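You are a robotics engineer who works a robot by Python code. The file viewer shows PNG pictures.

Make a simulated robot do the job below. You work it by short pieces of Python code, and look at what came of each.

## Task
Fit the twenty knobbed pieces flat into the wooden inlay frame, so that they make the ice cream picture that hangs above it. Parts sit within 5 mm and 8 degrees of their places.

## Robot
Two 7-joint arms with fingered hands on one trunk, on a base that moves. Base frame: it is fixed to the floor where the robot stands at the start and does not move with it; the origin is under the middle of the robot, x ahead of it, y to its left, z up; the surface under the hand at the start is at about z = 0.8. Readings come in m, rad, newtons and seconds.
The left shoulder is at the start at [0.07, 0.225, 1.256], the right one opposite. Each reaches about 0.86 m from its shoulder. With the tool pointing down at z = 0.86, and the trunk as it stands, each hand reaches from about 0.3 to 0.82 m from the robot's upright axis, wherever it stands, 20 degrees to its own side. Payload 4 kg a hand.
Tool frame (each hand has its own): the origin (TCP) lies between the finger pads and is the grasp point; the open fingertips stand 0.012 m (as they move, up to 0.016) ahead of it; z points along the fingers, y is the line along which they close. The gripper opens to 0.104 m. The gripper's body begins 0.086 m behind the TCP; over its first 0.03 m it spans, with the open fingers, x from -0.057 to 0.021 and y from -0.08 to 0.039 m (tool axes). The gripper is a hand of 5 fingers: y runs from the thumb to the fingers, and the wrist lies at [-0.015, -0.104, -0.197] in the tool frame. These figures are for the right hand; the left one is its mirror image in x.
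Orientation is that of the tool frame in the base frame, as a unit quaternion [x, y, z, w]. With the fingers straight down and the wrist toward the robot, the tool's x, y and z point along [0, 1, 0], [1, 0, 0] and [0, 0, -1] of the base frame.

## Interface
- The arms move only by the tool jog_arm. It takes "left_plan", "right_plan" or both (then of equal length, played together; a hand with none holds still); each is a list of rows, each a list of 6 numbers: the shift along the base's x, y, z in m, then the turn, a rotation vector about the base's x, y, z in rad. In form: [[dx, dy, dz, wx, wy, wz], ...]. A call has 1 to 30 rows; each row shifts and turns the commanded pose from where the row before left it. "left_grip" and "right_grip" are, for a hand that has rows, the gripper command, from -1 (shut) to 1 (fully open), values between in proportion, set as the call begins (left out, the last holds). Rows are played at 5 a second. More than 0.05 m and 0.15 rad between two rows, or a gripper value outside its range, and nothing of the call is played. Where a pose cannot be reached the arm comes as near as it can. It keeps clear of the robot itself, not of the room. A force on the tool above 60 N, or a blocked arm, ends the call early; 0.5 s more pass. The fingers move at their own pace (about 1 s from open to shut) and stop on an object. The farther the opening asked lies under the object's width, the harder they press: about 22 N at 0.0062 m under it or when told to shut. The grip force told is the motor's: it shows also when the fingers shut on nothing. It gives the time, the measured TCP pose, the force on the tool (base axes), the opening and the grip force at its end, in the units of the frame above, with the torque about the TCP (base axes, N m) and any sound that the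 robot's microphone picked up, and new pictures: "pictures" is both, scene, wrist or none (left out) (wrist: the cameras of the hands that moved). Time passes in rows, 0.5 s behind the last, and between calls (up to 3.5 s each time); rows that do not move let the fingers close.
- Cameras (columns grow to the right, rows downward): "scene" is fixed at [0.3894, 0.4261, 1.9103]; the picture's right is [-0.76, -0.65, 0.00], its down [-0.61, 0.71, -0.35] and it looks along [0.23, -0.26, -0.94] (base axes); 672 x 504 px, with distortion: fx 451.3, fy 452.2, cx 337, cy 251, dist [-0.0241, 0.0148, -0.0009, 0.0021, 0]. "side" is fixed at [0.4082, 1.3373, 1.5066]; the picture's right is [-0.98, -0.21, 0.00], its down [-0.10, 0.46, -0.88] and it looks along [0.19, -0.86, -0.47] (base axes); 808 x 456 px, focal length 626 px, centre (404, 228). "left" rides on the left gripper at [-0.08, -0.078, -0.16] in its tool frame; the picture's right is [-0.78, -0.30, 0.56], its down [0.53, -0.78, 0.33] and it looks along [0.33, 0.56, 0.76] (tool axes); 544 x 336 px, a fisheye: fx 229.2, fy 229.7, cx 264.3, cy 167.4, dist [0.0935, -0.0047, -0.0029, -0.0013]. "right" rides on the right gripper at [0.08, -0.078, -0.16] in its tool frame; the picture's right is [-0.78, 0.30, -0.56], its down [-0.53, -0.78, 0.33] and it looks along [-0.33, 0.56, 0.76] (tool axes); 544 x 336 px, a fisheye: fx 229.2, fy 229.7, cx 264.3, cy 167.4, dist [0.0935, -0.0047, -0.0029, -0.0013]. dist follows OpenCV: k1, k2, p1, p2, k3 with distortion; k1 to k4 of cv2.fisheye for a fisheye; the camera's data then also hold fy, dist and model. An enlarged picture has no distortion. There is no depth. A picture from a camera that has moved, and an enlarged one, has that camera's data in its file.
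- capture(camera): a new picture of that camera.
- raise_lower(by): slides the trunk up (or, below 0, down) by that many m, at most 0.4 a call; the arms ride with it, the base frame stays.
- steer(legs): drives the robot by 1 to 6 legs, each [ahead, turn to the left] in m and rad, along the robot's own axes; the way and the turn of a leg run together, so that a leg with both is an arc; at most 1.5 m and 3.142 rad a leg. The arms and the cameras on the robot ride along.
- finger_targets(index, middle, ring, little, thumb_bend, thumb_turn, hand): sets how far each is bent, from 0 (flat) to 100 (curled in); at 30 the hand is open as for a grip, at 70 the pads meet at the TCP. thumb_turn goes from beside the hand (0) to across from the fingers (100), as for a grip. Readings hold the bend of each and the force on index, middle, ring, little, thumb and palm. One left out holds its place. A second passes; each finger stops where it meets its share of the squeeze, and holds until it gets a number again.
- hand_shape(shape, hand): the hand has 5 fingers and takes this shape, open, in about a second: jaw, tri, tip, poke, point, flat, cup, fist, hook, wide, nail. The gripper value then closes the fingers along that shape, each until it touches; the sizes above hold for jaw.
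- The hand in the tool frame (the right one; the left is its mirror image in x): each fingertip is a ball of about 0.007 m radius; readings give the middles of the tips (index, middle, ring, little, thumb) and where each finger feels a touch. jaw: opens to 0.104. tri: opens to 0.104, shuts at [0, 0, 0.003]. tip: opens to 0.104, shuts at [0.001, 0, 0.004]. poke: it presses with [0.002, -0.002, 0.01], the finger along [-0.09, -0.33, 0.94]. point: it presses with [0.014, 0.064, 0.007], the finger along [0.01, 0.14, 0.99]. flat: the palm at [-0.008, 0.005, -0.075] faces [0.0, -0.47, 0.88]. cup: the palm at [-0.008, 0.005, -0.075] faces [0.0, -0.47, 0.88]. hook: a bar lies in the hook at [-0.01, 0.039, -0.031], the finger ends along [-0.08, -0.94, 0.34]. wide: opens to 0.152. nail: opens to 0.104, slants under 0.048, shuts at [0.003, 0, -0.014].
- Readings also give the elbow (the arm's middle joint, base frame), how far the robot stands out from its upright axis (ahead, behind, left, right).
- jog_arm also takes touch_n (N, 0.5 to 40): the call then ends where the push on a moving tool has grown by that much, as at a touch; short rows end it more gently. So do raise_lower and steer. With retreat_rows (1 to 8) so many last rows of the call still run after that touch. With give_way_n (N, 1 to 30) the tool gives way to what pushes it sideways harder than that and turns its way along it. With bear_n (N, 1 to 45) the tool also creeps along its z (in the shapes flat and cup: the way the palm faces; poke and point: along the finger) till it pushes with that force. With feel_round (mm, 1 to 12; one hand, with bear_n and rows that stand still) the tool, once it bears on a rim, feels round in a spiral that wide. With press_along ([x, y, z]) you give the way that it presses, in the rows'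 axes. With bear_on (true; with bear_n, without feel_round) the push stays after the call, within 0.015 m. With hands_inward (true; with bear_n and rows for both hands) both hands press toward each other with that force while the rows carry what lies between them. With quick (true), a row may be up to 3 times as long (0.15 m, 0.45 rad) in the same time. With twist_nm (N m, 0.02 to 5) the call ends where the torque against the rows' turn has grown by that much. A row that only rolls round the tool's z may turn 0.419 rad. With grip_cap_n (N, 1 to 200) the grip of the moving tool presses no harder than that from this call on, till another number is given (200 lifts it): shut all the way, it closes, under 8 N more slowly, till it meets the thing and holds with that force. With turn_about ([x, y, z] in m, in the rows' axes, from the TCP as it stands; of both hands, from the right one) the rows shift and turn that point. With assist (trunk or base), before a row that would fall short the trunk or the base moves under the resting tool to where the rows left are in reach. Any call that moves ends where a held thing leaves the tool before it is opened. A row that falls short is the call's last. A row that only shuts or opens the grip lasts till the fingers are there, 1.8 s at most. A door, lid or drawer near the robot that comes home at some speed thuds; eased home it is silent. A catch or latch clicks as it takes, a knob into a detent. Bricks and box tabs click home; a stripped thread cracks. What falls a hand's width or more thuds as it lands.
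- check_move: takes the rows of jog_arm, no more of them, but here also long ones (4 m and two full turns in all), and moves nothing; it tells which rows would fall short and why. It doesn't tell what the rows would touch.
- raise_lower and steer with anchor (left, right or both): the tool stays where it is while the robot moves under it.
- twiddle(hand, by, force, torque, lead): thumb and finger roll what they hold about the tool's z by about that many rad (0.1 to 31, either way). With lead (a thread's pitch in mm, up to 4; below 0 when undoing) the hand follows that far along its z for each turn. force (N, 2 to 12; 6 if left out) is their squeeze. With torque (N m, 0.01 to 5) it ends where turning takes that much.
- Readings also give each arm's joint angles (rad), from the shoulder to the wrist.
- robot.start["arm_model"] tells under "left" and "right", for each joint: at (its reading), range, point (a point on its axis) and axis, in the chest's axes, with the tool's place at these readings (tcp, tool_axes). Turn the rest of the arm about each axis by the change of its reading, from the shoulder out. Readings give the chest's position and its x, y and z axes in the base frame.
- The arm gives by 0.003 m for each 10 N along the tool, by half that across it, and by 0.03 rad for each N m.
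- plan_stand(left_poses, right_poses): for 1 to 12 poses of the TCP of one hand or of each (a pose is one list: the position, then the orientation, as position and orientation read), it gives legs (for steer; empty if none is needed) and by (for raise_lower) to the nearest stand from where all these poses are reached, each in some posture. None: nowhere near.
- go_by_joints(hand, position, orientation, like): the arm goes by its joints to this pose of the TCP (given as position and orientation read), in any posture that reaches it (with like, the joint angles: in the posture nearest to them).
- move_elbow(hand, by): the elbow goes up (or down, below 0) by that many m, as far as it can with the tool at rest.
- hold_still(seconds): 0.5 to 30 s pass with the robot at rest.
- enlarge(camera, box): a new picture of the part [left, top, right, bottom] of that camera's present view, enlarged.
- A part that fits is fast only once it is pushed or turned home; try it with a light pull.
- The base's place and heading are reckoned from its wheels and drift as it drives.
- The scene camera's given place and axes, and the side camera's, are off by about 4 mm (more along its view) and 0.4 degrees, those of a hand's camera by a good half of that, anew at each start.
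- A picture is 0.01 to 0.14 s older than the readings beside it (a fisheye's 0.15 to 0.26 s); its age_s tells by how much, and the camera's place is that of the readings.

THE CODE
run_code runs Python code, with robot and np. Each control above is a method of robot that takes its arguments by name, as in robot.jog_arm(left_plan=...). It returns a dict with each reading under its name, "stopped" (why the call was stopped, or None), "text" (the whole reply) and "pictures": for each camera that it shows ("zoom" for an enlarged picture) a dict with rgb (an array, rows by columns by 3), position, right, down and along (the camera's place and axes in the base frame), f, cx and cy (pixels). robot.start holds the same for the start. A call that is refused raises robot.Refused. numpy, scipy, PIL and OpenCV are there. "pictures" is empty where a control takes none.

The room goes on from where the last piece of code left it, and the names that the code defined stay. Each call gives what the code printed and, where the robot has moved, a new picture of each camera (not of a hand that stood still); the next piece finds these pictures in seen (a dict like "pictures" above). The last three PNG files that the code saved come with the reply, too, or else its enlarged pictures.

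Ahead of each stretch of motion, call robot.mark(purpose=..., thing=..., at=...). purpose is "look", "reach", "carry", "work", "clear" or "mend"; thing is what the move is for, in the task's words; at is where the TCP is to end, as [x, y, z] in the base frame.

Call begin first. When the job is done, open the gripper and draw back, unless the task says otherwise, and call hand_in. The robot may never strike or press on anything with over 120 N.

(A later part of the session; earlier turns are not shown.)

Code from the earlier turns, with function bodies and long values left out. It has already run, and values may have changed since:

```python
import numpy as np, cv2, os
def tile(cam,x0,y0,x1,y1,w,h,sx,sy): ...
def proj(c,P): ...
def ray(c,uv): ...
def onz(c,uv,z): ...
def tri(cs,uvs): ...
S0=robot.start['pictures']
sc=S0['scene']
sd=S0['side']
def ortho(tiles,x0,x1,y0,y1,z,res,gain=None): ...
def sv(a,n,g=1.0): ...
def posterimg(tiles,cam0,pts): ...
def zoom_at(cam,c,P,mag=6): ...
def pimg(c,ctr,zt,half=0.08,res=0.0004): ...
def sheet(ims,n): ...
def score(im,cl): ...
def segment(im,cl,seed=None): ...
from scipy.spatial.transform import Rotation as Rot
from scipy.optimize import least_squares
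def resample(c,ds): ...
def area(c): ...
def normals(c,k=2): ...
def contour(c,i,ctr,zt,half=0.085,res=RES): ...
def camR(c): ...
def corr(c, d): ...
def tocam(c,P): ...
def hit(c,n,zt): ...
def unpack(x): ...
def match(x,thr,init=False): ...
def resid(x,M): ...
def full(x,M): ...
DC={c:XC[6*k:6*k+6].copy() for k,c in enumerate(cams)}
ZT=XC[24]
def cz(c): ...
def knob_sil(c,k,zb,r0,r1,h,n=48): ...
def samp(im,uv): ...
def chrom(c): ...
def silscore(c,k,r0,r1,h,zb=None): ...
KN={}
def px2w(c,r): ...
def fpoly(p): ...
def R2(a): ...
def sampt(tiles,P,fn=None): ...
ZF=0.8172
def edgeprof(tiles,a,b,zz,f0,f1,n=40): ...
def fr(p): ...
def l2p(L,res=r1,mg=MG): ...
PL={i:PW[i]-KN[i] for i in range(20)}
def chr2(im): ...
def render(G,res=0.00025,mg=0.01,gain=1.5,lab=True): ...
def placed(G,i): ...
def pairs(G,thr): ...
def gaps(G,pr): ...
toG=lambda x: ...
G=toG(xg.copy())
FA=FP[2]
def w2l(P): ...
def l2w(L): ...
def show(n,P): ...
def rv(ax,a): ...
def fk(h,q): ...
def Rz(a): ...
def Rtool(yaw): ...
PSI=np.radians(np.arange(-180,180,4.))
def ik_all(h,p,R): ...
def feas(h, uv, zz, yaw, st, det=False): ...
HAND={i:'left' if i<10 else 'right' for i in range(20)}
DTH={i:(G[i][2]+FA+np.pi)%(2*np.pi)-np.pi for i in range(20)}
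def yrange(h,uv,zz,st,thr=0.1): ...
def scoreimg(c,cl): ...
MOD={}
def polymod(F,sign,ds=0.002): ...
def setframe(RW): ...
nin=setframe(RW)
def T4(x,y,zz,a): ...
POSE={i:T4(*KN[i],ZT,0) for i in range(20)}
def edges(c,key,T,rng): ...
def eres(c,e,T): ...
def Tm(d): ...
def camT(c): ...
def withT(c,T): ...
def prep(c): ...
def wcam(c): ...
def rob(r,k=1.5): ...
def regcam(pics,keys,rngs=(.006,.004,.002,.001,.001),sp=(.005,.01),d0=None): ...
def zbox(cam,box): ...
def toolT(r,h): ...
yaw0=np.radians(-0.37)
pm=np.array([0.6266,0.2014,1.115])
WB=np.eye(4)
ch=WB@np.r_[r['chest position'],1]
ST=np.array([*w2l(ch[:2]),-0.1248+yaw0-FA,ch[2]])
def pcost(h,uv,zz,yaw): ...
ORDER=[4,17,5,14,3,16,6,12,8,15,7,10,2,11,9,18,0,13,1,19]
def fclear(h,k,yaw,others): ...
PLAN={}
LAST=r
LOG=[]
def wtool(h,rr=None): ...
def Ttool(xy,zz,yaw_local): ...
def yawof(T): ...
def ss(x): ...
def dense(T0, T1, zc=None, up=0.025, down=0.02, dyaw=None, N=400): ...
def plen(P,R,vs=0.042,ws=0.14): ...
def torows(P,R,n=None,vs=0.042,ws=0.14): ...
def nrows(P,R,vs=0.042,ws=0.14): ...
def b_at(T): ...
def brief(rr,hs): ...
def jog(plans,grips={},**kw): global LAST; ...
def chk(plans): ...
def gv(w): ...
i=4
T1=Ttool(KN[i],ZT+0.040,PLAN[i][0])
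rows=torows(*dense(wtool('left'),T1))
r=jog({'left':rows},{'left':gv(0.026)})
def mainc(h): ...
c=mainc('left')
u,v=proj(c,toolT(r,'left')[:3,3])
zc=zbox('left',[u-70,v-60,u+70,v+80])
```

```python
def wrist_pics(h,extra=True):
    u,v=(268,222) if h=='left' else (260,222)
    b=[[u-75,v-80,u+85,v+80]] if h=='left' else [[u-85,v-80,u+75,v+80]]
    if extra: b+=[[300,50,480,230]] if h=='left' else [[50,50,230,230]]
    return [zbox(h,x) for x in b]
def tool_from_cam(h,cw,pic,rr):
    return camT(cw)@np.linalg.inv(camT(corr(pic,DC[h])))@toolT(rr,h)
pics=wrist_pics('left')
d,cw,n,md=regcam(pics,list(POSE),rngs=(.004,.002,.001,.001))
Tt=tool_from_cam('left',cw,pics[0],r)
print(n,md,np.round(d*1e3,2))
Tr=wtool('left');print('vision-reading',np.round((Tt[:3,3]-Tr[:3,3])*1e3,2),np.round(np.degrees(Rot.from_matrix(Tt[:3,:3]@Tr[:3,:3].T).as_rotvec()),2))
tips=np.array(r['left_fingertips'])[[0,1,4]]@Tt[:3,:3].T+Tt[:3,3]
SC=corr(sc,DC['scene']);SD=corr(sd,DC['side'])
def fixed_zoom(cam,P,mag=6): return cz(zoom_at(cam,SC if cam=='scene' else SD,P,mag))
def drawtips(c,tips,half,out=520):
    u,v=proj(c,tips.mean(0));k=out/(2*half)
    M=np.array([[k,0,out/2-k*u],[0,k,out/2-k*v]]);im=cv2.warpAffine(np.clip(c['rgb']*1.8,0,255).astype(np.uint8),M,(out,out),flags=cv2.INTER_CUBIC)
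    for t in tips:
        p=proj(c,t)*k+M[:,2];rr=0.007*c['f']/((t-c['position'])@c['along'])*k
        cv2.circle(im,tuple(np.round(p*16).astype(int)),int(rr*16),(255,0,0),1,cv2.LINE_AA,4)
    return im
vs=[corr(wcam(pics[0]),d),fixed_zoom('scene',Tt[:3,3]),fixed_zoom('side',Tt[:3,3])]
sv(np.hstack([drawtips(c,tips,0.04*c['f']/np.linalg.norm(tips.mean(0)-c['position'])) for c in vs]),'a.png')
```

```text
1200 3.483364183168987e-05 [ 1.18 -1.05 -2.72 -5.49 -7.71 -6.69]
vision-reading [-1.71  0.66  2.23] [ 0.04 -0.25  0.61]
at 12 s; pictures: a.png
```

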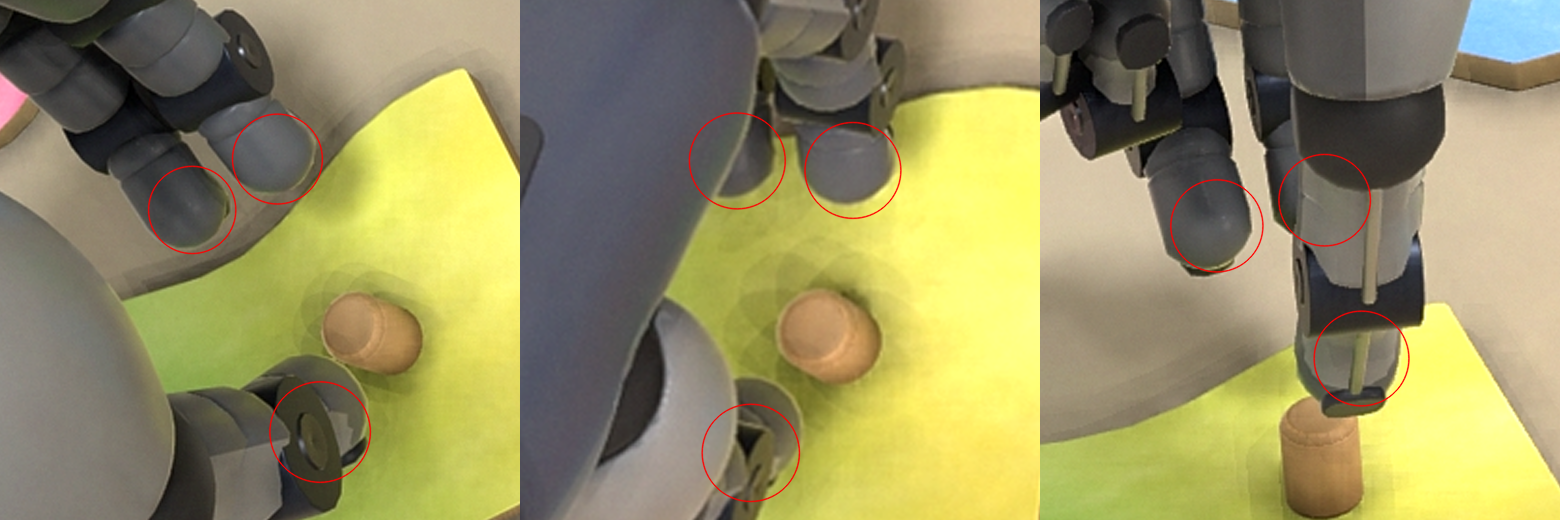

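```python
WB[2,3]+=0.0022
HE={}
for h in ['left','right']:
    HE[h]=np.linalg.inv(camT(corr(S0[h],DC[h])))@toolT(robot.start,h)
Tt2=camT(cw)@HE['left'];Tt2[:3,3]=Tt[:3,3]+[.0013,-.0007,0]
HE['left']=np.linalg.inv(camT(cw))@Tt2
HD={'left':[(toolT(r,'left'),camT(cw))],'right':[]}
GP={'left':np.array([0.0004,0.0014]),'right':np.array([0.0002,0.0014])}
HG=0.0128
def grasp_rows(h,i,Tt):
    k=POSE[i][:3,3];tgt=k-Tt[:3,:2]@GP[h]+[0,0,HG];tgt[2]=k[2]+HG
    d=tgt-Tt[:3,3];print('grasp step',np.round(d*1e3,2))
    f=np.array([0.5,0.35,0.15]);g=np.array([0.8,0.2,0])
    D=np.c_[np.outer(g,d[:2]),f*d[2]]@WB[:3,:3]
    T=Tt.copy();T[:3,3]=tgt
    return np.c_[D,np.zeros((3,3))],T
rows,Tg=grasp_rows('left',4,Tt2)
robot.mark(purpose='reach',thing='yellow-green corner piece',at=b_at(Tg))
r=jog({'left':rows})
r=jog({'left':np.zeros((1,6))},{'left':-1},grip_cap_n=12)
print(r['left_fingertips']);print(r['text'])
pics=wrist_pics('left');sv(cv2.resize(pics[0]['rgb'],None,fx=1.6,fy=1.6),'a.png',1.4)
sv(fixed_zoom('side',Tg[:3,3])['rgb'],'b.png',1.5)
```

```text
grasp step [ -1.51   2.4  -30.85]
left t 12.5 stop None uv [0.0587 0.3826] z 0.8198 yaw -44.99 F [0.7, -1.3, 0.2] w 0.026 gf 0.0 [0.1, 0.0, 0.0, 0.0, 0.0, 0.0] elbow [-0.31  0.43] 1.03 q [0.473, 0.679, -0.241, 1.138, 1.241, -1.173, -0.993]
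["left joints allow a turn about the tool's z of: [0.873, -3.316]"]
left t 14.4 stop None uv [0.059  0.3831] z 0.8198 yaw -44.99 F [-0.7, 0.0, 0.2] w 0.0035 gf 11.9 [6.1, 5.9, 0.1, 0.1, 9.9, 0.0] elbow [-0.31  0.43] 1.03 q [0.473, 0.679, -0.239, 1.138, 1.241, -1.171, -0.995]
["left joints allow a turn about the tool's z of: [0.873, -3.316]"]
[[-0.0095, 0.0069, 0.0043], [0.0095, 0.0067, 0.003], [0.0253, -0.0077, -0.061], [0.0363, -0.0069, -0.0672], [0.0, -0.0087, 0.0029]]
time: 14.4
left_position: [0.746, 0.5133, 0.818]
left_orientation: [0.946, 0.324, -0.002, 0.001]
left_force: [-0.7, 0.0, 0.2]
left_mean force: [0.07, 0.23, 0.18]
left_wrist_torque: [-0.01, 0.0, -0.02]
left_gripper_width: 0.0035
left_grasp_force: 11.9
left_shape: tri
left_bend: [70.0, 70.0, 99.0, 100.0, 68.0, 100.0]
left_finger forces: [6.1, 5.9, 0.1, 0.1, 9.9, 0.0]
left_fingertips: [[-0.0095, 0.0069, 0.0043], [0.0095, 0.0067, 0.003], [0.0253, -0.0077, -0.061], [0.0363, -0.0069, -0.0672], [0.0, -0.0087, 0.0029]]
left_touch: [[-0.0042, 0.005, 0.003], [0.0048, 0.0053, 0.0056], -, -, [-0.0004, -0.004, 0.0035]]
left_joint angles: [0.473, 0.679, -0.239, 1.138, 1.241, -1.171, -0.995]
left_elbow: [0.3838, 0.6023, 1.0328]
right_position: [0.6491, -0.0436, 1.1263]
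right_orientation: [0.751, 0.661, 0.0, 0.0]
right_force: [-1.5, -0.1, -0.1]
right_mean force: [0.09, 0.02, 0.21]
right_wrist_torque: [0.01, -0.01, -0.02]
right_gripper_width: 0.102
right_grasp_force: 0.0
right_shape: tri
right_bend: [31.0, 30.0, 95.0, 96.0, 30.0, 97.0]
right_finger forces: [0.0, 0.0, 0.0, 0.0, 0.0, 0.1]
right_fingertips: [[0.0097, 0.0578, 0.004], [-0.0091, 0.0586, 0.0036], [-0.0251, -0.0066, -0.0544], [-0.0361, -0.0094, -0.0614], [-0.0004, -0.0595, 0.0021]]
right_joint angles: [0.925, 0.433, -0.452, 1.993, 0.562, -2.007, 0.63]
right_elbow: [0.4024, -0.1902, 1.0862]
left joints allow a turn about the tool's z of: [0.873, -3.316]
trunk travel left (down, up): [-0.752, 0.188]
robot x, y, heading: [0.1264, 0.2022, -0.124]
stands out: [0.636, 0.27, 0.529, 0.429]
chest position: [0.1266, 0.2027, 1.2569]
chest axes: [[0.9922, -0.1244, -0.0002], [0.1244, 0.9922, -0.0001], [0.0002, 0.0001, 1.0]]
at 14 s; pictures: scene, left, side, a.png, b.png
```

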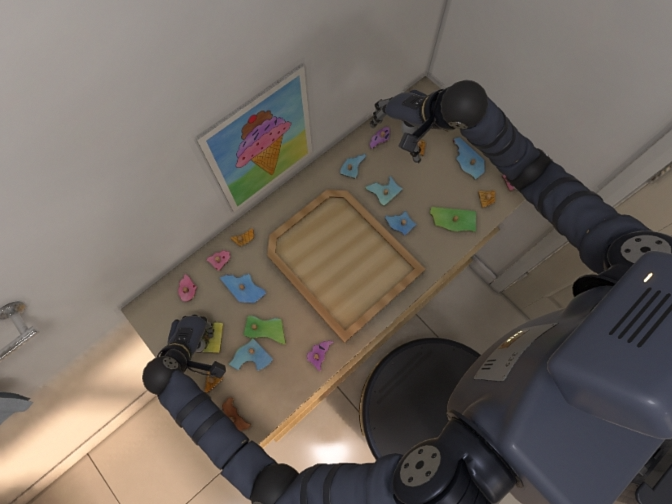

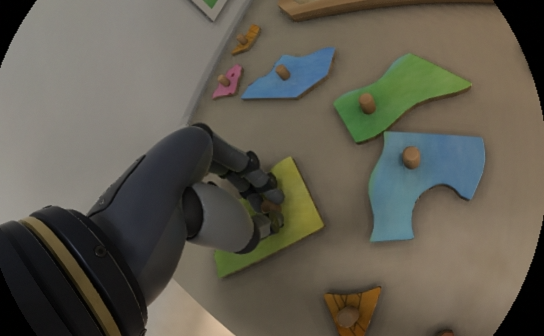

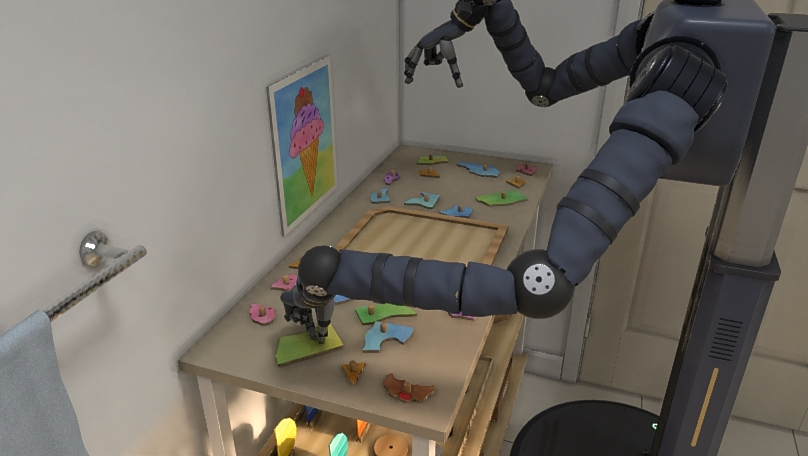

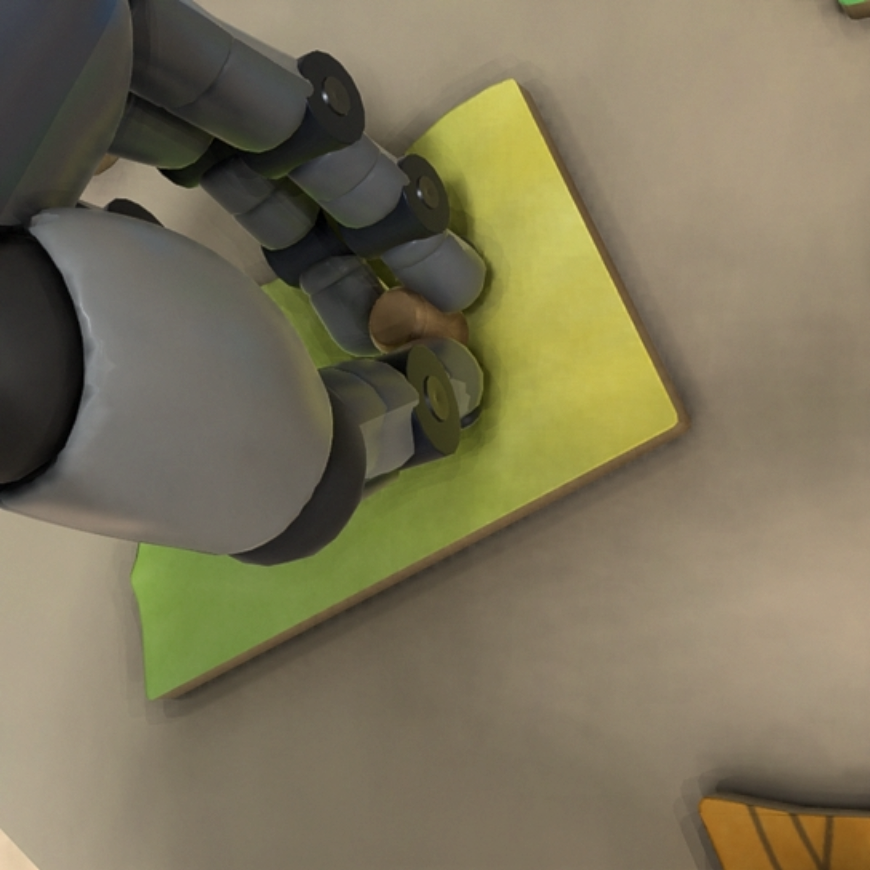

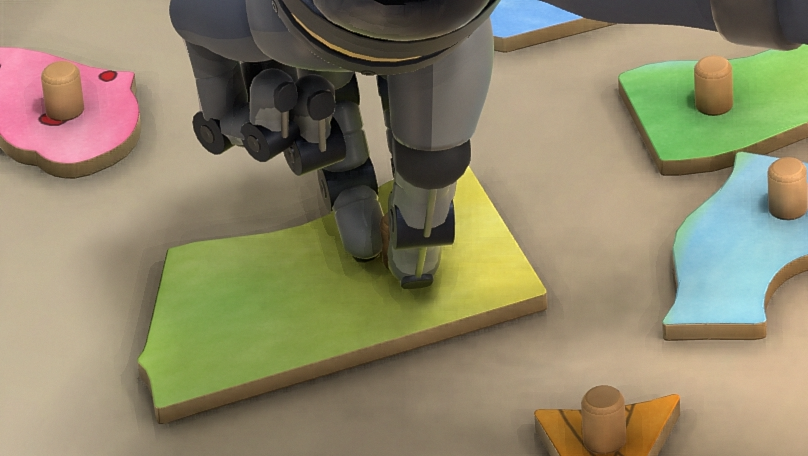

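```python
def dpose(T,d):
    o=T.copy();o[:3,:3]=Rot.from_rotvec(d[3:6]).as_matrix()@T[:3,:3];o[:3,3]=T[:3,3]+d[:3];return o
def fitpiece(i,T,cs,rngs=(.003,.0015,.001,.0007),sp=(.003,.003,.003,.03,.03,.05),ret=False,wt=None):
    d=np.zeros(6);sp=np.array(sp)
    for c in cs: prep(c)
    for rg in rngs:
        E=[(c,edges(c,i,dpose(T,d),rg)) for c in cs];E=[(c,e) for c,e in E if e]
        if not E: return None,None
        sc_=max(1,rg/.001)
        f=lambda x:np.r_[np.concatenate([rob(eres(c,e,dpose(T,x))/e['sig']/sc_) for c,e in E])*0.4,x/sp]
        s=least_squares(f,d,x_scale=[.001]*3+[.01]*3,max_nfev=15);d=s.x
    T2=dpose(T,d);sd_=np.sqrt(np.diag(np.linalg.inv(s.jac.T@s.jac)))
    info=' '.join('%s:%d/%d(%.2f)'%(c['cam'],(np.abs(eres(c,e,T2))<.0003).sum(),len(e['t']),np.median(np.abs(eres(c,e,T2)))*1e3) for c,e in E)+' sd '+str(np.round(sd_[:3]*1e3,2))+str(np.round(np.degrees(sd_[3:]),2))
    return T2,info
def perr(T,T0):
    return 'd(uv,z) %s mm tilt(u,v) %s yaw %.2f deg'%(np.round(np.r_[(T[:2,3]-T0[:2,3])@R2(FA),T[2,3]-T0[2,3]]*1e3,2),np.round(np.degrees(T[:2,2]@R2(FA)),2),np.degrees(Rot.from_matrix(T[:3,:3]@T0[:3,:3].T).as_rotvec()[2]))
def cam_guess(h,pic,rr=None):
    # start value for the registration, from readings and the hand-eye fit
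    X=wtool(h,rr)@np.linalg.inv(HE[h]);D=np.linalg.inv(camT(wcam(pic)))@X
    return np.r_[D[:3,3],Rot.from_matrix(D[:3,:3]).as_rotvec()]
def look(h,skip=(),pics=None,rngs=(.004,.002,.001,.001)):
    pics=pics or wrist_pics(h)
    d,cw,n,md=regcam(pics,[k for k in POSE if k not in skip],rngs=rngs,d0=cam_guess(h,pics[0]))
    Tt=camT(cw)@HE[h];Tr=wtool(h)
    print('reg',h,n,'%.3f'%(md*1e3),'vision-reading',np.round((Tt[:3,3]-Tr[:3,3])*1e3,2),np.round(np.degrees(Rot.from_matrix(Tt[:3,:3]@Tr[:3,:3].T).as_rotvec()),2))
    HD[h].append((toolT(LAST,h),camT(cw)))
    return Tt,[corr(wcam(p),d) for p in pics]
Tt,wp=look('left',[4],pics)
fz=[fixed_zoom(c,POSE[4][:3,3]) for c in('scene','side')]
for cs in (wp,fz,wp+fz):
    T,info=fitpiece(4,POSE[4],cs);print(perr(T,POSE[4]),info)
INH=np.linalg.inv(Tt)@T;print(np.round(INH,4))
```

```text
reg left 659 0.031 vision-reading [ 1.6   0.53 -0.38] [0.09 0.06 0.02]
d(uv,z) [0.41 0.24 0.23] mm tilt(u,v) [ 0.41 -0.18] yaw -0.21 deg left:227/227(0.03) left:58/58(0.03) sd [0.16 0.04 0.31][0.12 0.28 0.07]
d(uv,z) [0.83 0.06 0.32] mm tilt(u,v) [ 0.3  -0.26] yaw 0.14 deg scene:107/107(0.05) side:259/259(0.03) sd [0.04 0.06 0.07][0.07 0.07 0.09]
d(uv,z) [0.51 0.29 0.4 ] mm tilt(u,v) [ 0.26 -0.39] yaw -0.04 deg left:158/158(0.06) left:35/35(0.11) scene:39/45(0.09) side:232/242(0.06) sd [0.04 0.04 0.06][0.07 0.07 0.05]
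[[ 7.934e-01  6.087e-01 -5.800e-03 -5.000e-04]
 [ 6.088e-01 -7.933e-01  6.700e-03  1.200e-03]
 [-6.000e-04 -9.000e-03 -1.000e+00  1.060e-02]
 [ 0.000e+00  0.000e+00  0.000e+00  1.000e+00]]
at 14 s; pictures: 154_zoom.png, 155_zoom.png
```

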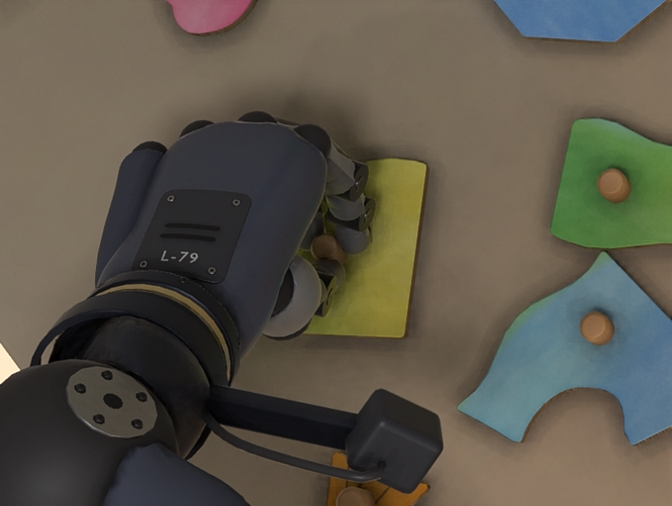

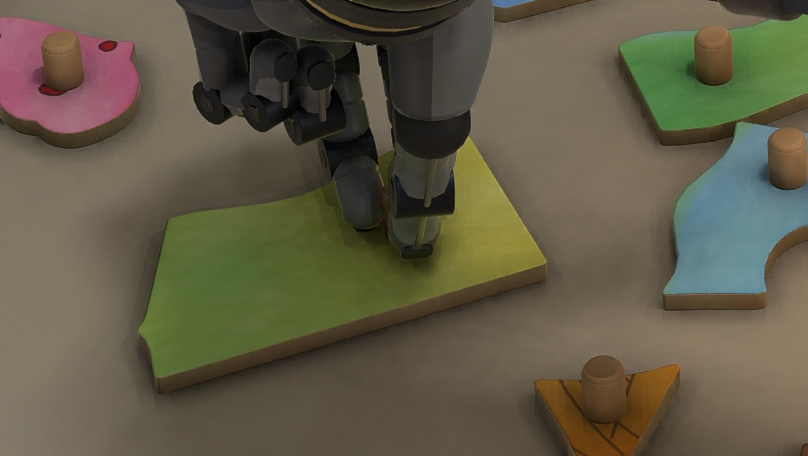

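```python
GP['left']=np.array([-0.0004,0.0012])
def target(i,dz=0,duv=(0,0),g=None):
    g=G[i] if g is None else g
    return T4(*l2w(g[:2]+np.array(duv)),ZF+dz,g[2]+FA)
Z2=np.zeros((2,6))
def carry_rows(h,i,Tt,INH,dz=0.011,duv=(0,0),zc=0.878):
    T1=target(i,dz,duv)@np.linalg.inv(INH)
    dy=yawof(T1)-yawof(Tt);dy+=2*np.pi*np.round((PLAN[i][1]-dy)/(2*np.pi))
    P,R=dense(Tt,T1,zc,dyaw=dy)
    return np.vstack([torows(P,R),Z2]),T1
rows,T1=carry_rows('left',4,Tt,INH,0.012,(0.0015,0.0015))
print(np.round(rows,3));t_=chk({'left':rows});print(t_)
assert t_.startswith('every row')
robot.mark(purpose='carry',thing='yellow-green corner piece',at=b_at(target(4)@np.linalg.inv(INH)))
r=jog({'left':rows});print(r['left_touch'],r['left_fingertips'])
```

```text
[[ 0.     0.     0.014  0.     0.     0.   ]
 [-0.    -0.     0.03  -0.    -0.     0.   ]
 [-0.017 -0.032  0.014 -0.    -0.001  0.055]
 [-0.019 -0.036  0.    -0.    -0.001  0.063]
 [-0.019 -0.036  0.    -0.    -0.001  0.063]
 [-0.019 -0.036  0.    -0.    -0.001  0.063]
 [-0.019 -0.036  0.    -0.    -0.001  0.063]
 [-0.019 -0.036  0.    -0.    -0.001  0.063]
 [-0.019 -0.036  0.    -0.    -0.001  0.063]
 [-0.019 -0.036  0.    -0.001 -0.001  0.063]
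 [-0.019 -0.036  0.    -0.001 -0.001  0.063]
 [-0.019 -0.036  0.    -0.001 -0.     0.063]
 [-0.019 -0.036  0.    -0.001 -0.     0.063]
 [-0.019 -0.036 -0.003 -0.001 -0.     0.063]
 [-0.008 -0.015 -0.021 -0.    -0.     0.026]
 [ 0.     0.    -0.014  0.     0.     0.   ]
 [ 0.     0.     0.     0.     0.     0.   ]
 [ 0.     0.     0.     0.     0.     0.   ]]
every row is in reach
left fingertips at the last pose, as now bent (base frame): [[0.519, 0.061, 0.835], [0.521, 0.08, 0.836], [0.509, 0.097, 0.9], [0.51, 0.108, 0.906], [0.504, 0.072, 0.836]]
left t 18.2 stop None uv [-0.1164 -0.0842] z 0.8418 yaw -0.75 F [-0.5, 0.7, -1.0] w 0.0032 gf 12.2 [7.2, 7.2, 0.0, 0.0, 9.7, 0.0] elbow [-0.35  0.2 ] 0.94 q [0.278, -0.01, -1.075, 1.808, -0.328, -1.618, 1.014]
["left joints allow a turn about the tool's z of: [4.363, -0.175]"]
[[-0.0052, 0.005, 0.0032], [0.0059, 0.005, 0.004], None, None, [0.0, -0.0028, 0.0022]] [[-0.0095, 0.0069, 0.0043], [0.0097, 0.0074, 0.0036], [0.0254, -0.006, -0.0654], [0.037, -0.006, -0.0698], [-0.0003, -0.0091, 0.0017]]
at 18 s; pictures: scene, left, side
```

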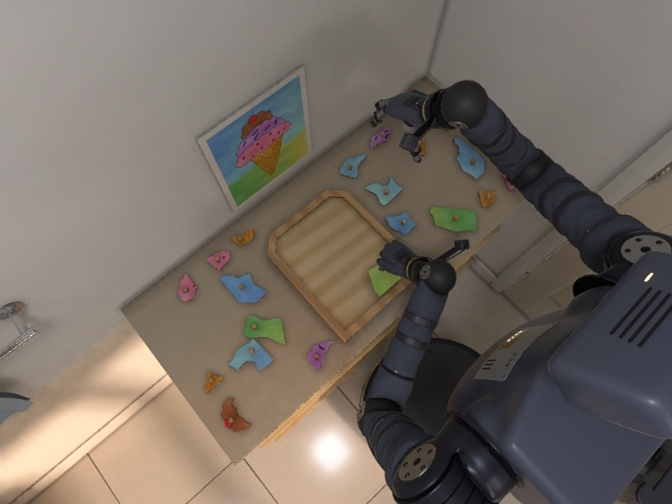

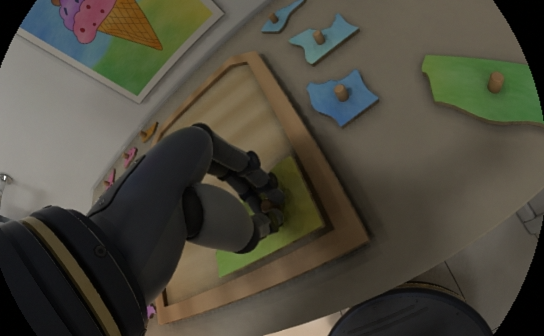

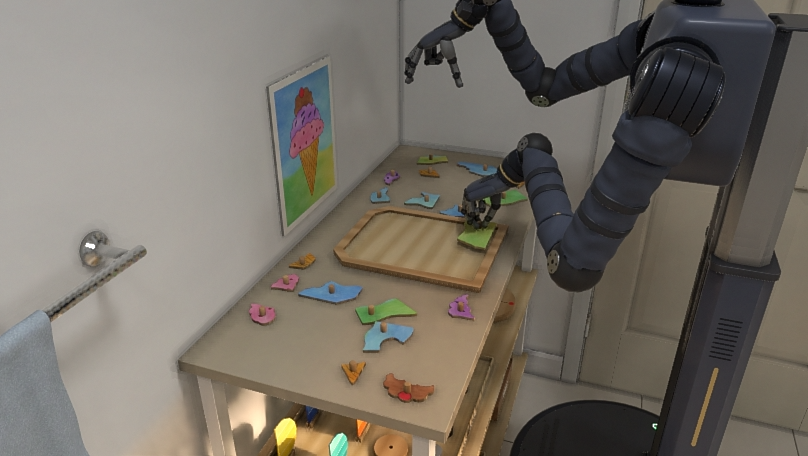

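```python
def overlay(c,items,ctr,half=0.075,out=640,gain=1.7):
    u,v=proj(c,ctr);k=out/(2*half*c['f']/((ctr-c['position'])@c['along']))
    M=np.array([[k,0,out/2-k*u],[0,k,out/2-k*v]]);im=cv2.warpAffine(np.clip(c['rgb']*gain,0,255).astype(np.uint8),M,(out,out),flags=cv2.INTER_CUBIC)
    for key,T,col in items:
        p=MOD[key][0][::3];q=proj(c,p@T[:3,:2].T+T[:3,3])*k+M[:,2]
        for a in q:
            if np.abs(a).max()<1e4: cv2.circle(im,tuple(np.round(a*16).astype(int)),14,col,-1,cv2.LINE_AA,4)
    return im
def near_keys(i,ctr,rad):
    return [k for k in POSE if k!=i and (k=='F' or np.linalg.norm(POSE[k][:2,3]-ctr[:2])<rad)]
def joint(h,i,Tp,wp,fz,d0,rngs=(.002,.001,.0007),sp=(.003,.003,.003,.03,.03,.05)):
    base=[wcam(prep(c)) for c in wp];[prep(c) for c in fz]
    x=np.r_[d0,np.zeros(6)];sp=np.array(sp);keys=[k for k in POSE if k!=i]
    for rg in rngs:
        T=dpose(Tp,x[6:]);S=[(b,edges(corr(b,x[:6]),k,POSE[k],min(rg,.001))) for b in base for k in keys];S=[(b,e) for b,e in S if e]
        for b,e in S:
            q=MOD[e['key']][0][e['idx']]@POSE[e['key']][:2,:2].T+POSE[e['key']][:2,3]
            e['w']=1/np.sqrt(1+(np.linalg.norm(q-T[:2,3],axis=1)/0.1)**2)*(1.3 if e['key']=='F' else 1)
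        W=[(b,edges(corr(b,x[:6]),i,T,rg)) for b in base];W=[(b,e) for b,e in W if e]
        F=[(c,edges(c,i,T,rg)) for c in fz];F=[(c,e) for c,e in F if e]
        sc_=max(1,rg/.001)
        def f(x):
            T=dpose(Tp,x[6:]);cb={id(b):corr(b,x[:6]) for b in base}
            r=[rob(eres(cb[id(b)],e,POSE[e['key']])/e['sig'])*e['w'] for b,e in S]+[rob(eres(cb[id(b)],e,T)/e['sig']/sc_) for b,e in W]+[rob(eres(c,e,T)/e['sig']/sc_) for c,e in F]
            return np.r_[np.concatenate(r)*0.4,(x[:6]-d0)/([.003]*3+[.01]*3),x[6:]/sp]
        s=least_squares(f,x,x_scale=[.001]*3+[.005]*3+[.001]*3+[.01]*3,max_nfev=12);x=s.x
    T=dpose(Tp,x[6:]);sd_=np.sqrt(np.diag(np.linalg.inv(s.jac.T@s.jac)))[6:]
    cw=[corr(b,x[:6]) for b in base]
    fmt=lambda c,e,T:'%s:%d/%d(%.2f)'%(c['cam'],(np.abs(eres(c,e,T))<.0003).sum(),len(e['t']),np.median(np.abs(eres(c,e,T)))*1e3)
    rs=np.concatenate([eres(corr(b,x[:6]),e,POSE[e['key']]) for b,e in S])
    print('  fit',*[fmt(corr(b,x[:6]),e,T) for b,e in W],*[fmt(c,e,T) for c,e in F],'static %d(%.2f)'%(len(rs),np.median(np.abs(rs))*1e3),'sd',np.round(sd_[:3]*1e3,2),np.round(np.degrees(sd_[3:]),2))
    return T,cw
def held(h,i,INH,goal=None,img=True):
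    pics=wrist_pics(h)
    d,cw,n,md=regcam(pics,[k for k in POSE if k!=i],rngs=(.003,.0015,.001),d0=cam_guess(h,pics[0]))
    Tt=camT(cw)@HE[h];Tp=Tt@INH
    ctr=Tp[:3,:2]@PL[i].mean(0)+Tp[:3,3]
    fz=[fixed_zoom(c,ctr) for c in('scene','side')]
    wp=[corr(wcam(p),d) for p in pics]
    T1,info=fitpiece(i,Tp,wp+fz,rngs=(.005,.003,.002))
    T,wp=joint(h,i,T1,pics,fz,d)
    Tt=camT(wp[0])@HE[h];Tr=wtool(h);HD[h].append((toolT(LAST,h),camT(wp[0])))
    I2=np.linalg.inv(Tt)@T
    print('  vision-reading',np.round((Tt[:3,3]-Tr[:3,3])*1e3,2),np.round(np.degrees(Rot.from_matrix(Tt[:3,:3]@Tr[:3,:3].T).as_rotvec()),2),'in hand',np.round(I2[:3,3]*1e3,1),'slip',np.round((I2[:3,3]-INH[:3,3])*1e3,2),np.round(np.degrees(Rot.from_matrix(I2[:3,:3]@INH[:3,:3].T).as_rotvec()),2))
    print('  piece',i,'vs goal:',perr(T,target(i) if goal is None else goal))
    if img:
        it=[(i,T,(255,0,0))]+[(k,POSE[k],(255,255,255)) for k in near_keys(i,ctr,0.15)]
        hf=max(0.05,np.linalg.norm(PL[i]-PL[i].mean(0),axis=1).max()+0.008)
        sv(np.hstack([overlay(c,it,ctr,hf,560) for c in [wp[0]]+fz]),'a.png')
    global LP;LP=(wp,fz)
    return Tt,T,I2
Tt,T,INH=held('left',4,INH)
for cs in LP:
    T_,info=fitpiece(4,T,cs,rngs=(.001,.0007));print(perr(T_,target(4)),info)
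```

```text
fit left:180/180(0.05) left:44/44(0.05) scene:150/150(0.08) side:210/211(0.08) static 661(0.07) sd [0.05 0.05 0.12] [0.11 0.11 0.05]
  vision-reading [ 2.68  1.59 -2.34] [0.2  0.   0.06] in hand [-1.2  1.5 10.1] slip [-0.68  0.28 -0.56] [ 2.32 -2.25  0.16]
  piece 4 vs goal: d(uv,z) [ 3.31  2.48 12.19] mm tilt(u,v) [2.42 1.98] yaw -0.38 deg
d(uv,z) [ 3.69  2.89 11.23] mm tilt(u,v) [2.09 1.57] yaw -0.28 deg left:225/225(0.03) left:49/49(0.03) sd [0.14 0.1  0.31][0.15 0.24 0.07]
d(uv,z) [ 3.43  2.31 11.66] mm tilt(u,v) [2.18 1.66] yaw -0.31 deg scene:168/168(0.04) side:218/218(0.04) sd [0.06 0.07 0.18][0.13 0.13 0.06]
at 18 s; pictures: a.png
```

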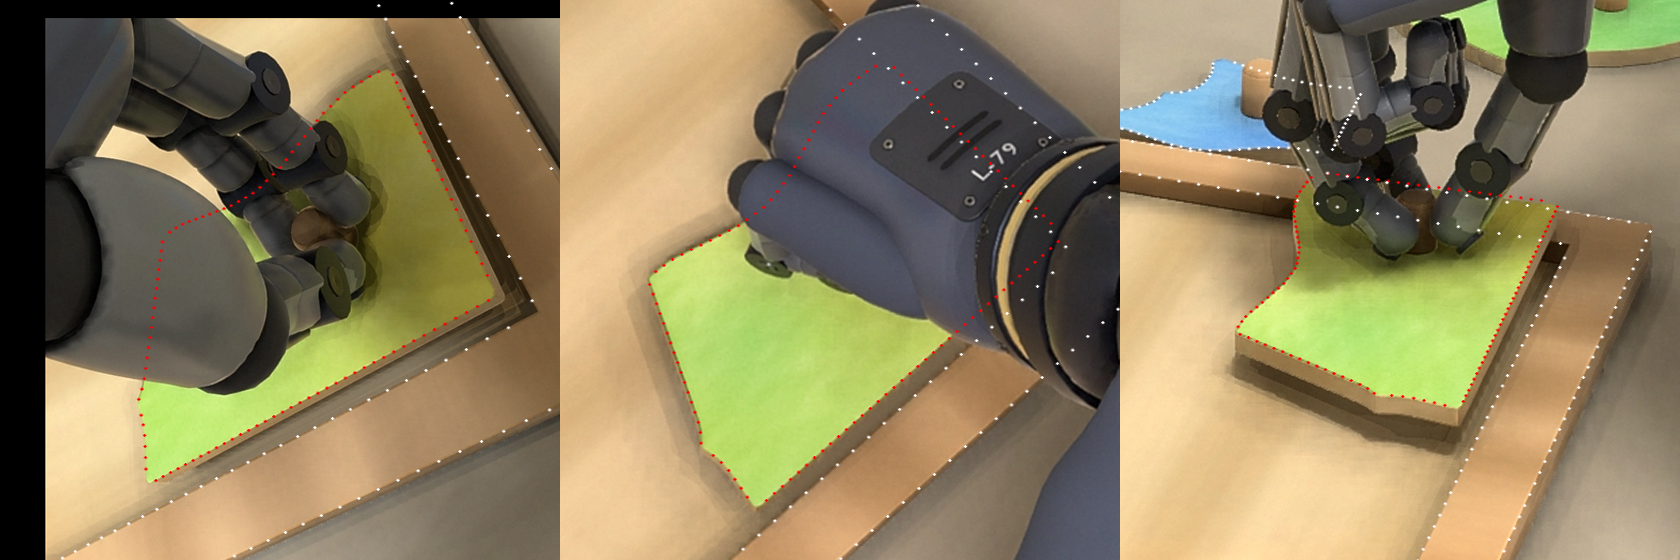

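```python
def frameres(c):
    e=edges(prep(c),'F',POSE['F'],0.001)
    if not e: return
    N_=MOD['F'][1][e['idx']];o=[]
    for inner in(True,False):
        for d in [(1,0),(0,1),(-1,0),(0,-1)]:
            m=((e['idx']<nin)==inner)&(N_@d>.9)
            o.append('%5.2f(%d)'%(np.median(e['t'][m])*1e3,m.sum()) if m.sum() else '   -   ')
    print(c['cam'],*o)
for c in LP[0]+LP[1]: frameres(c)
for k in [10,12,15,17]:
    for nm,cs in [('wrist',LP[0]),('fixed',[fixed_zoom(c,POSE[k][:3,3]) for c in('scene','side')])]:
        T_,info=fitpiece(k,POSE[k],cs,rngs=(.001,.0007),sp=(.003,.003,1e-5,1e-4,1e-4,.05))
        if T_ is not None: print(k,nm,perr(T_,POSE[k]),info)
print({a:b for a,b in LP[0][0].items() if a in('f','cx','cy','age_s')},{a:b for a,b in LP[0][1].items() if a in('f','cx','cy','age_s')})
for p in LP[0]:
    d,cw,n,md=regcam([zbox('left',[193,142,353,302]) if p is LP[0][0] else zbox('left',[300,50,480,230])],[k for k in POSE if k!=4],rngs=(.003,.0015,.001),d0=cam_guess('left',pics[0]) if False else None)
    print(n,md,np.round(((camT(cw)@HE['left'])[:3,3]-Tt[:3,3])*1e3,2))
```

```text
left -0.09(72) -0.02(48)    -       -       -       -     0.03(65)  0.07(8)
left  0.11(15) -0.09(25)    -       -       -       -       -     0.07(7)
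scene -0.09(60) -0.05(25)    -       -       -       -     0.06(52)  0.17(13)
side  0.02(73) -0.01(51)    -       -       -       -     0.04(90) -0.35(3)
10 fixed d(uv,z) [-0.01  0.02 -0.  ] mm tilt(u,v) [-0.  0.] yaw -0.02 deg scene:201/201(0.03) side:197/197(0.04) sd [0.04 0.05 0.01][0.01 0.01 0.07]
12 wrist d(uv,z) [ 0.06 -0.01  0.  ] mm tilt(u,v) [-0.  0.] yaw -0.13 deg left:95/95(0.08) sd [0.12 0.08 0.01][0.01 0.01 0.19]
12 fixed d(uv,z) [-0.17 -0.01  0.  ] mm tilt(u,v) [-0.  0.] yaw 0.01 deg scene:250/250(0.03) side:174/175(0.04) sd [0.03 0.04 0.01][0.01 0.01 0.07]
15 wrist d(uv,z) [ 0.01 -0.06  0.  ] mm tilt(u,v) [-0. -0.] yaw 0.02 deg left:208/208(0.06) sd [0.06 0.05 0.01][0.01 0.01 0.11]
15 fixed d(uv,z) [ 0.09 -0.01 -0.  ] mm tilt(u,v) [0. 0.] yaw -0.00 deg scene:207/207(0.02) side:91/91(0.04) sd [0.04 0.05 0.01][0.01 0.01 0.1 ]
17 wrist d(uv,z) [-0.27  0.09 -0.  ] mm tilt(u,v) [ 0. -0.] yaw -0.03 deg left:139/139(0.02) sd [0.07 0.07 0.01][0.01 0.01 0.13]
17 fixed d(uv,z) [ 0.03 -0.01  0.  ] mm tilt(u,v) [-0.  0.] yaw 0.01 deg scene:320/320(0.02) side:153/153(0.04) sd [0.04 0.03 0.01][0.01 0.01 0.05]
{'f': 688.8, 'cx': 240.2, 'cy': 81.7, 'age_s': 0.253} {'f': 461.6, 'cx': -72.8, 'cy': 356.0, 'age_s': 0.253}
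209 2.9130341646518843e-05 [ 0.03 -0.05  0.1 ]
594 4.5845846024239345e-05 [ 0.15  0.13 -0.27]
at 18 s; pictures: 170_zoom.png, 171_zoom.png, 172_zoom.png
```

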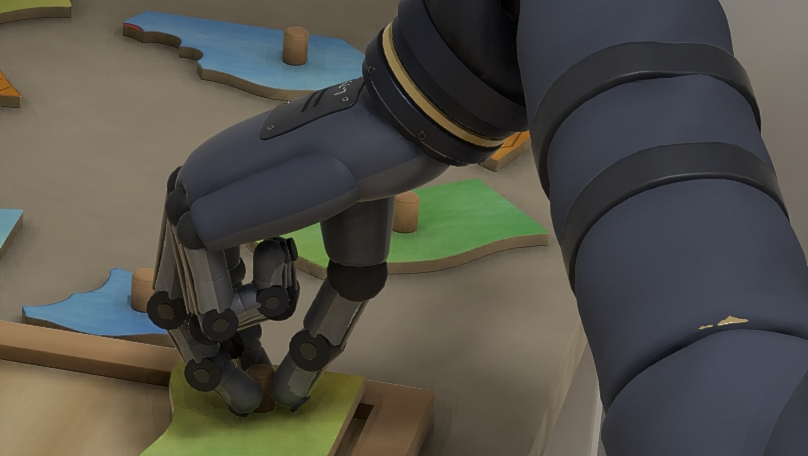

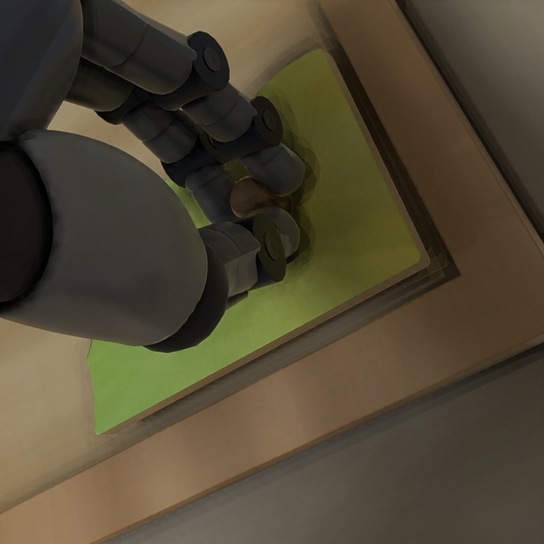

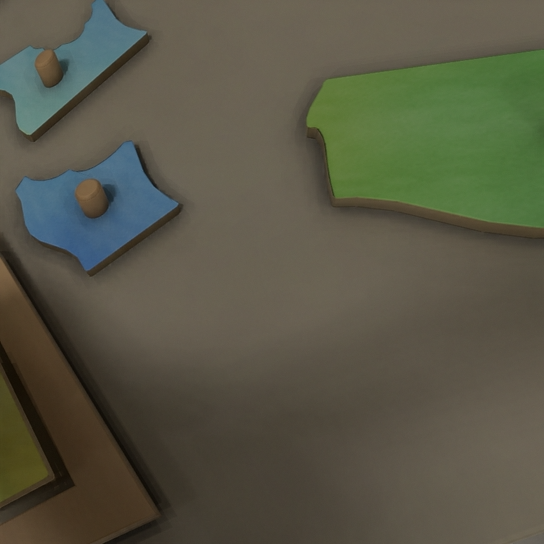

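```python
def step_rows(Tt,T,goal,fz=(0.15,0.45,0.4),fxy=(1,0,0),settle=2):
    # move the held piece from T to goal: sideways and turning first, then down
    Tg=goal@np.linalg.inv(T)@Tt
    w=Rot.from_matrix(Tg[:3,:3]@Tt[:3,:3].T).as_rotvec();d=Tg[:3,3]-Tt[:3,3]
    fz=np.array(fz);fxy=np.array(fxy,float)
    rows=np.c_[np.c_[np.outer(fxy,d[:2]),fz*d[2]]@WB[:3,:3],np.outer(fxy,w)@WB[:3,:3]]
    print('  step',np.round(d*1e3,2),np.round(np.degrees(w),2))
    return np.vstack([rows,np.zeros((settle,6))]),Tg
goal=target(4,0.0012,(0.0008,0.0008))
rows,Tg=step_rows(Tt,T,goal)
r=jog({'left':rows},touch_n=4);print(r['left_touch'],r['left_fingertips'],r.get('left_mean force'))
Tt,T,INH=held('left',4,INH,goal)
```

```text
step [ -3.18  -1.64 -11.03] [ 1.66 -2.66  0.38]
left t 19.4 stop None uv [-0.1188 -0.0873] z 0.8297 yaw 0.10 F [0.7, -0.1, 0.2] w 0.0032 gf 12.2 [7.1, 7.3, 0.0, 0.0, 9.7, 0.0] elbow [-0.35  0.2 ] 0.94 q [0.265, -0.019, -1.119, 1.766, -0.407, -1.606, 1.052]
["left joints allow a turn about the tool's z of: [3.84, -0.175]"]
[[-0.0065, 0.0053, 0.0046], [0.0058, 0.0049, 0.0025], None, None, [-0.0008, -0.0025, 0.0025]] [[-0.0095, 0.0069, 0.0043], [0.0097, 0.0074, 0.0036], [0.0254, -0.006, -0.0654], [0.037, -0.006, -0.0698], [-0.0003, -0.0091, 0.0017]] [0.25, 0.35, -0.36]
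  fit left:208/208(0.05) left:45/45(0.03) scene:141/141(0.08) side:237/237(0.05) static 706(0.05) sd [0.04 0.04 0.07] [0.06 0.09 0.04]
  vision-reading [ 2.22  2.52 -1.43] [ 0.02  0.01 -0.03] in hand [-0.9  1.9 10.9] slip [0.3  0.37 0.82] [-0.37  0.44 -0.12]
  piece 4 vs goal: d(uv,z) [ 0.35  0.11 -0.95] mm tilt(u,v) [-0.37 -0.41] yaw 0.56 deg
at 19 s; pictures: scene, left, side, a.png
```

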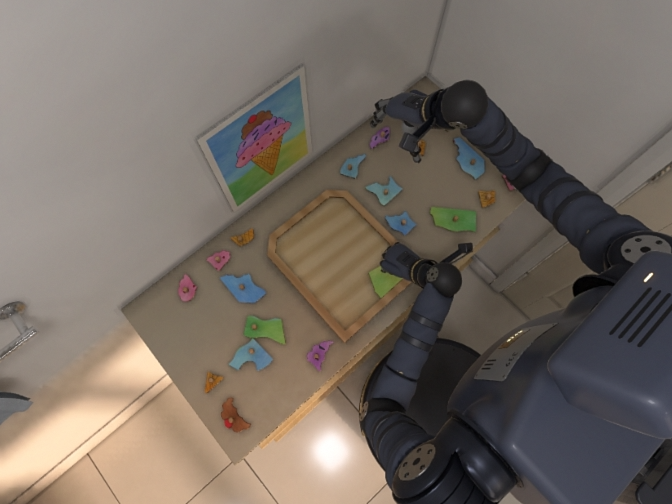

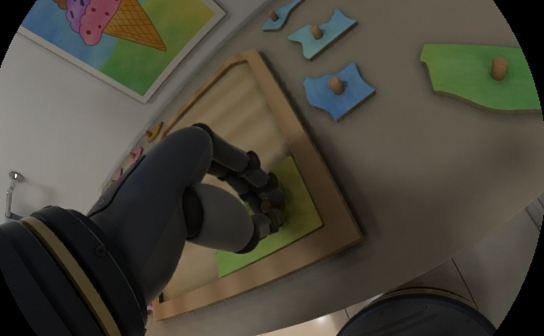

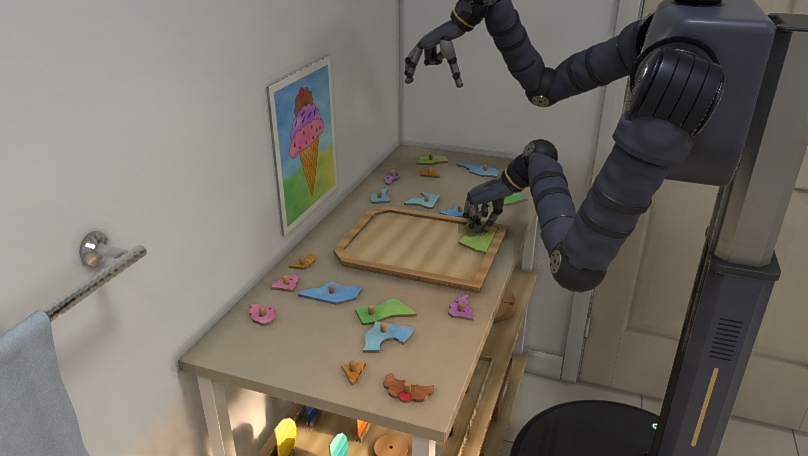

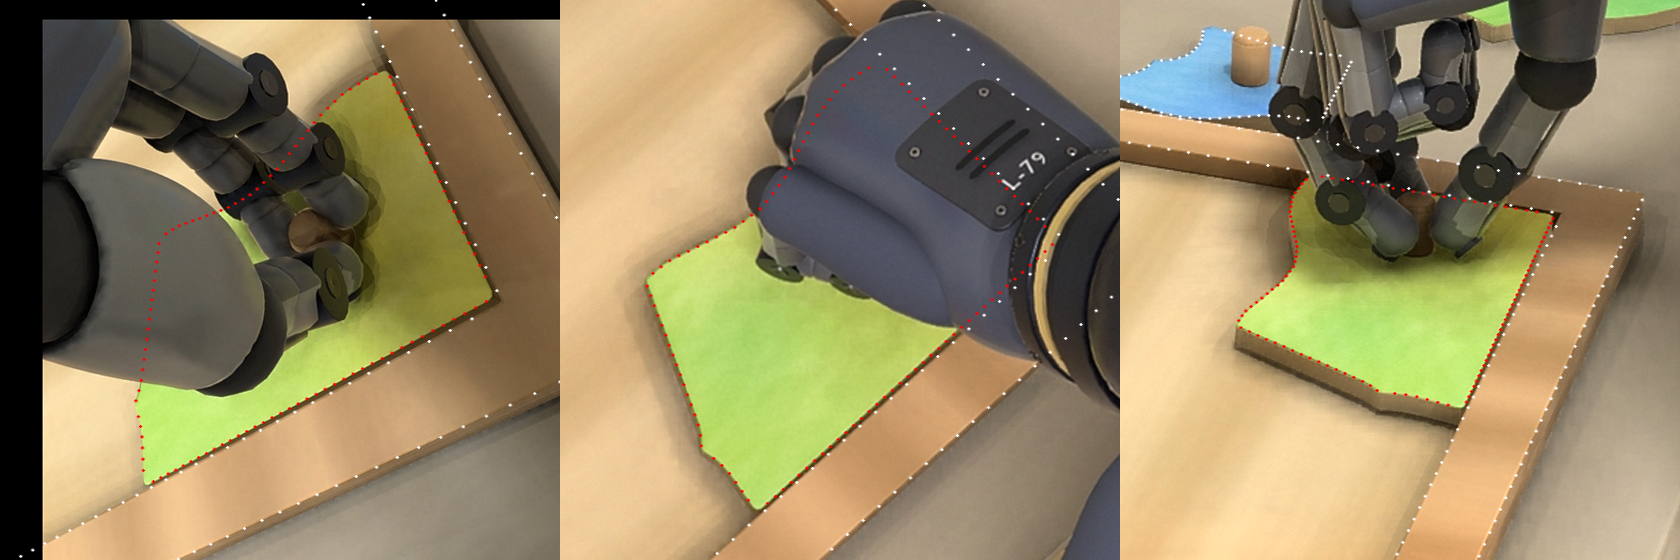

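```python
CMD={h:toolT(LAST,h) for h in('left','right')}
def jog(plans,grips={},**kw):
    global LAST
    a={h+'_plan':np.asarray(p).tolist() for h,p in plans.items()};a.update({h+'_grip':float(g) for h,g in grips.items()})
    LAST=robot.jog_arm(**a,**kw);LOG.append((plans,grips,kw,LAST));brief(LAST,list(plans))
    for h,p in plans.items():
        for row in np.asarray(p): CMD[h]=dpose(CMD[h],row)
        R_=toolT(LAST,h)
        print('  reading-cmd',np.round((R_[:3,3]-CMD[h][:3,3])*1e3,2),np.round(np.degrees(Rot.from_matrix(R_[:3,:3]@CMD[h][:3,:3].T).as_rotvec()),2),'meanF',LAST.get(h+'_mean force'))
        if LAST['stopped']: CMD[h]=R_
    return LAST
goal=target(4,-0.0003,(-0.0001,-0.0001))
rows,Tg=step_rows(Tt,T,goal,fz=(0,1),fxy=(1,0))
r=jog({'left':rows},touch_n=5);print(r['left_touch'],r['left_fingertips'])
Tt,T,INH=held('left',4,INH)
```

```text
step [-1.28 -0.75 -0.54] [-0.36  0.42 -0.56]
left t 20.4 stop None uv [-0.1209 -0.0863] z 0.8291 yaw -0.62 F [-1.6, -0.2, -0.3] w 0.0032 gf 11.6 [7.1, 7.3, 0.0, 0.0, 9.8, 0.0] elbow [-0.35  0.2 ] 0.94 q [0.262, -0.014, -1.115, 1.773, -0.394, -1.599, 1.047]
["left joints allow a turn about the tool's z of: [4.014, -0.175]"]
  reading-cmd [-0.62  1.96 -0.06] [ 0.08 -0.07 -0.18] meanF [-0.26, -0.46, -0.3]
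[[-0.0057, 0.0052, 0.0043], [0.0059, 0.0055, 0.003], None, None, [0.0001, -0.0032, 0.0031]] [[-0.0095, 0.0069, 0.0043], [0.0097, 0.0074, 0.0036], [0.0254, -0.006, -0.0654], [0.037, -0.006, -0.0698], [-0.0003, -0.0091, 0.0017]]
  fit left:215/215(0.03) left:56/56(0.03) scene:169/170(0.04) side:250/250(0.04) static 700(0.04) sd [0.03 0.04 0.06] [0.05 0.08 0.04]
  vision-reading [ 2.93  1.11 -0.88] [-0.14  0.1   0.16] in hand [-0.8  1.9 11.1] slip [0.06 0.03 0.16] [ 0.01  0.08 -0.03]
  piece 4 vs goal: d(uv,z) [-0.04  0.5   0.02] mm tilt(u,v) [0.01 0.01] yaw 0.05 deg
at 20 s; pictures: scene, side, a.png
```

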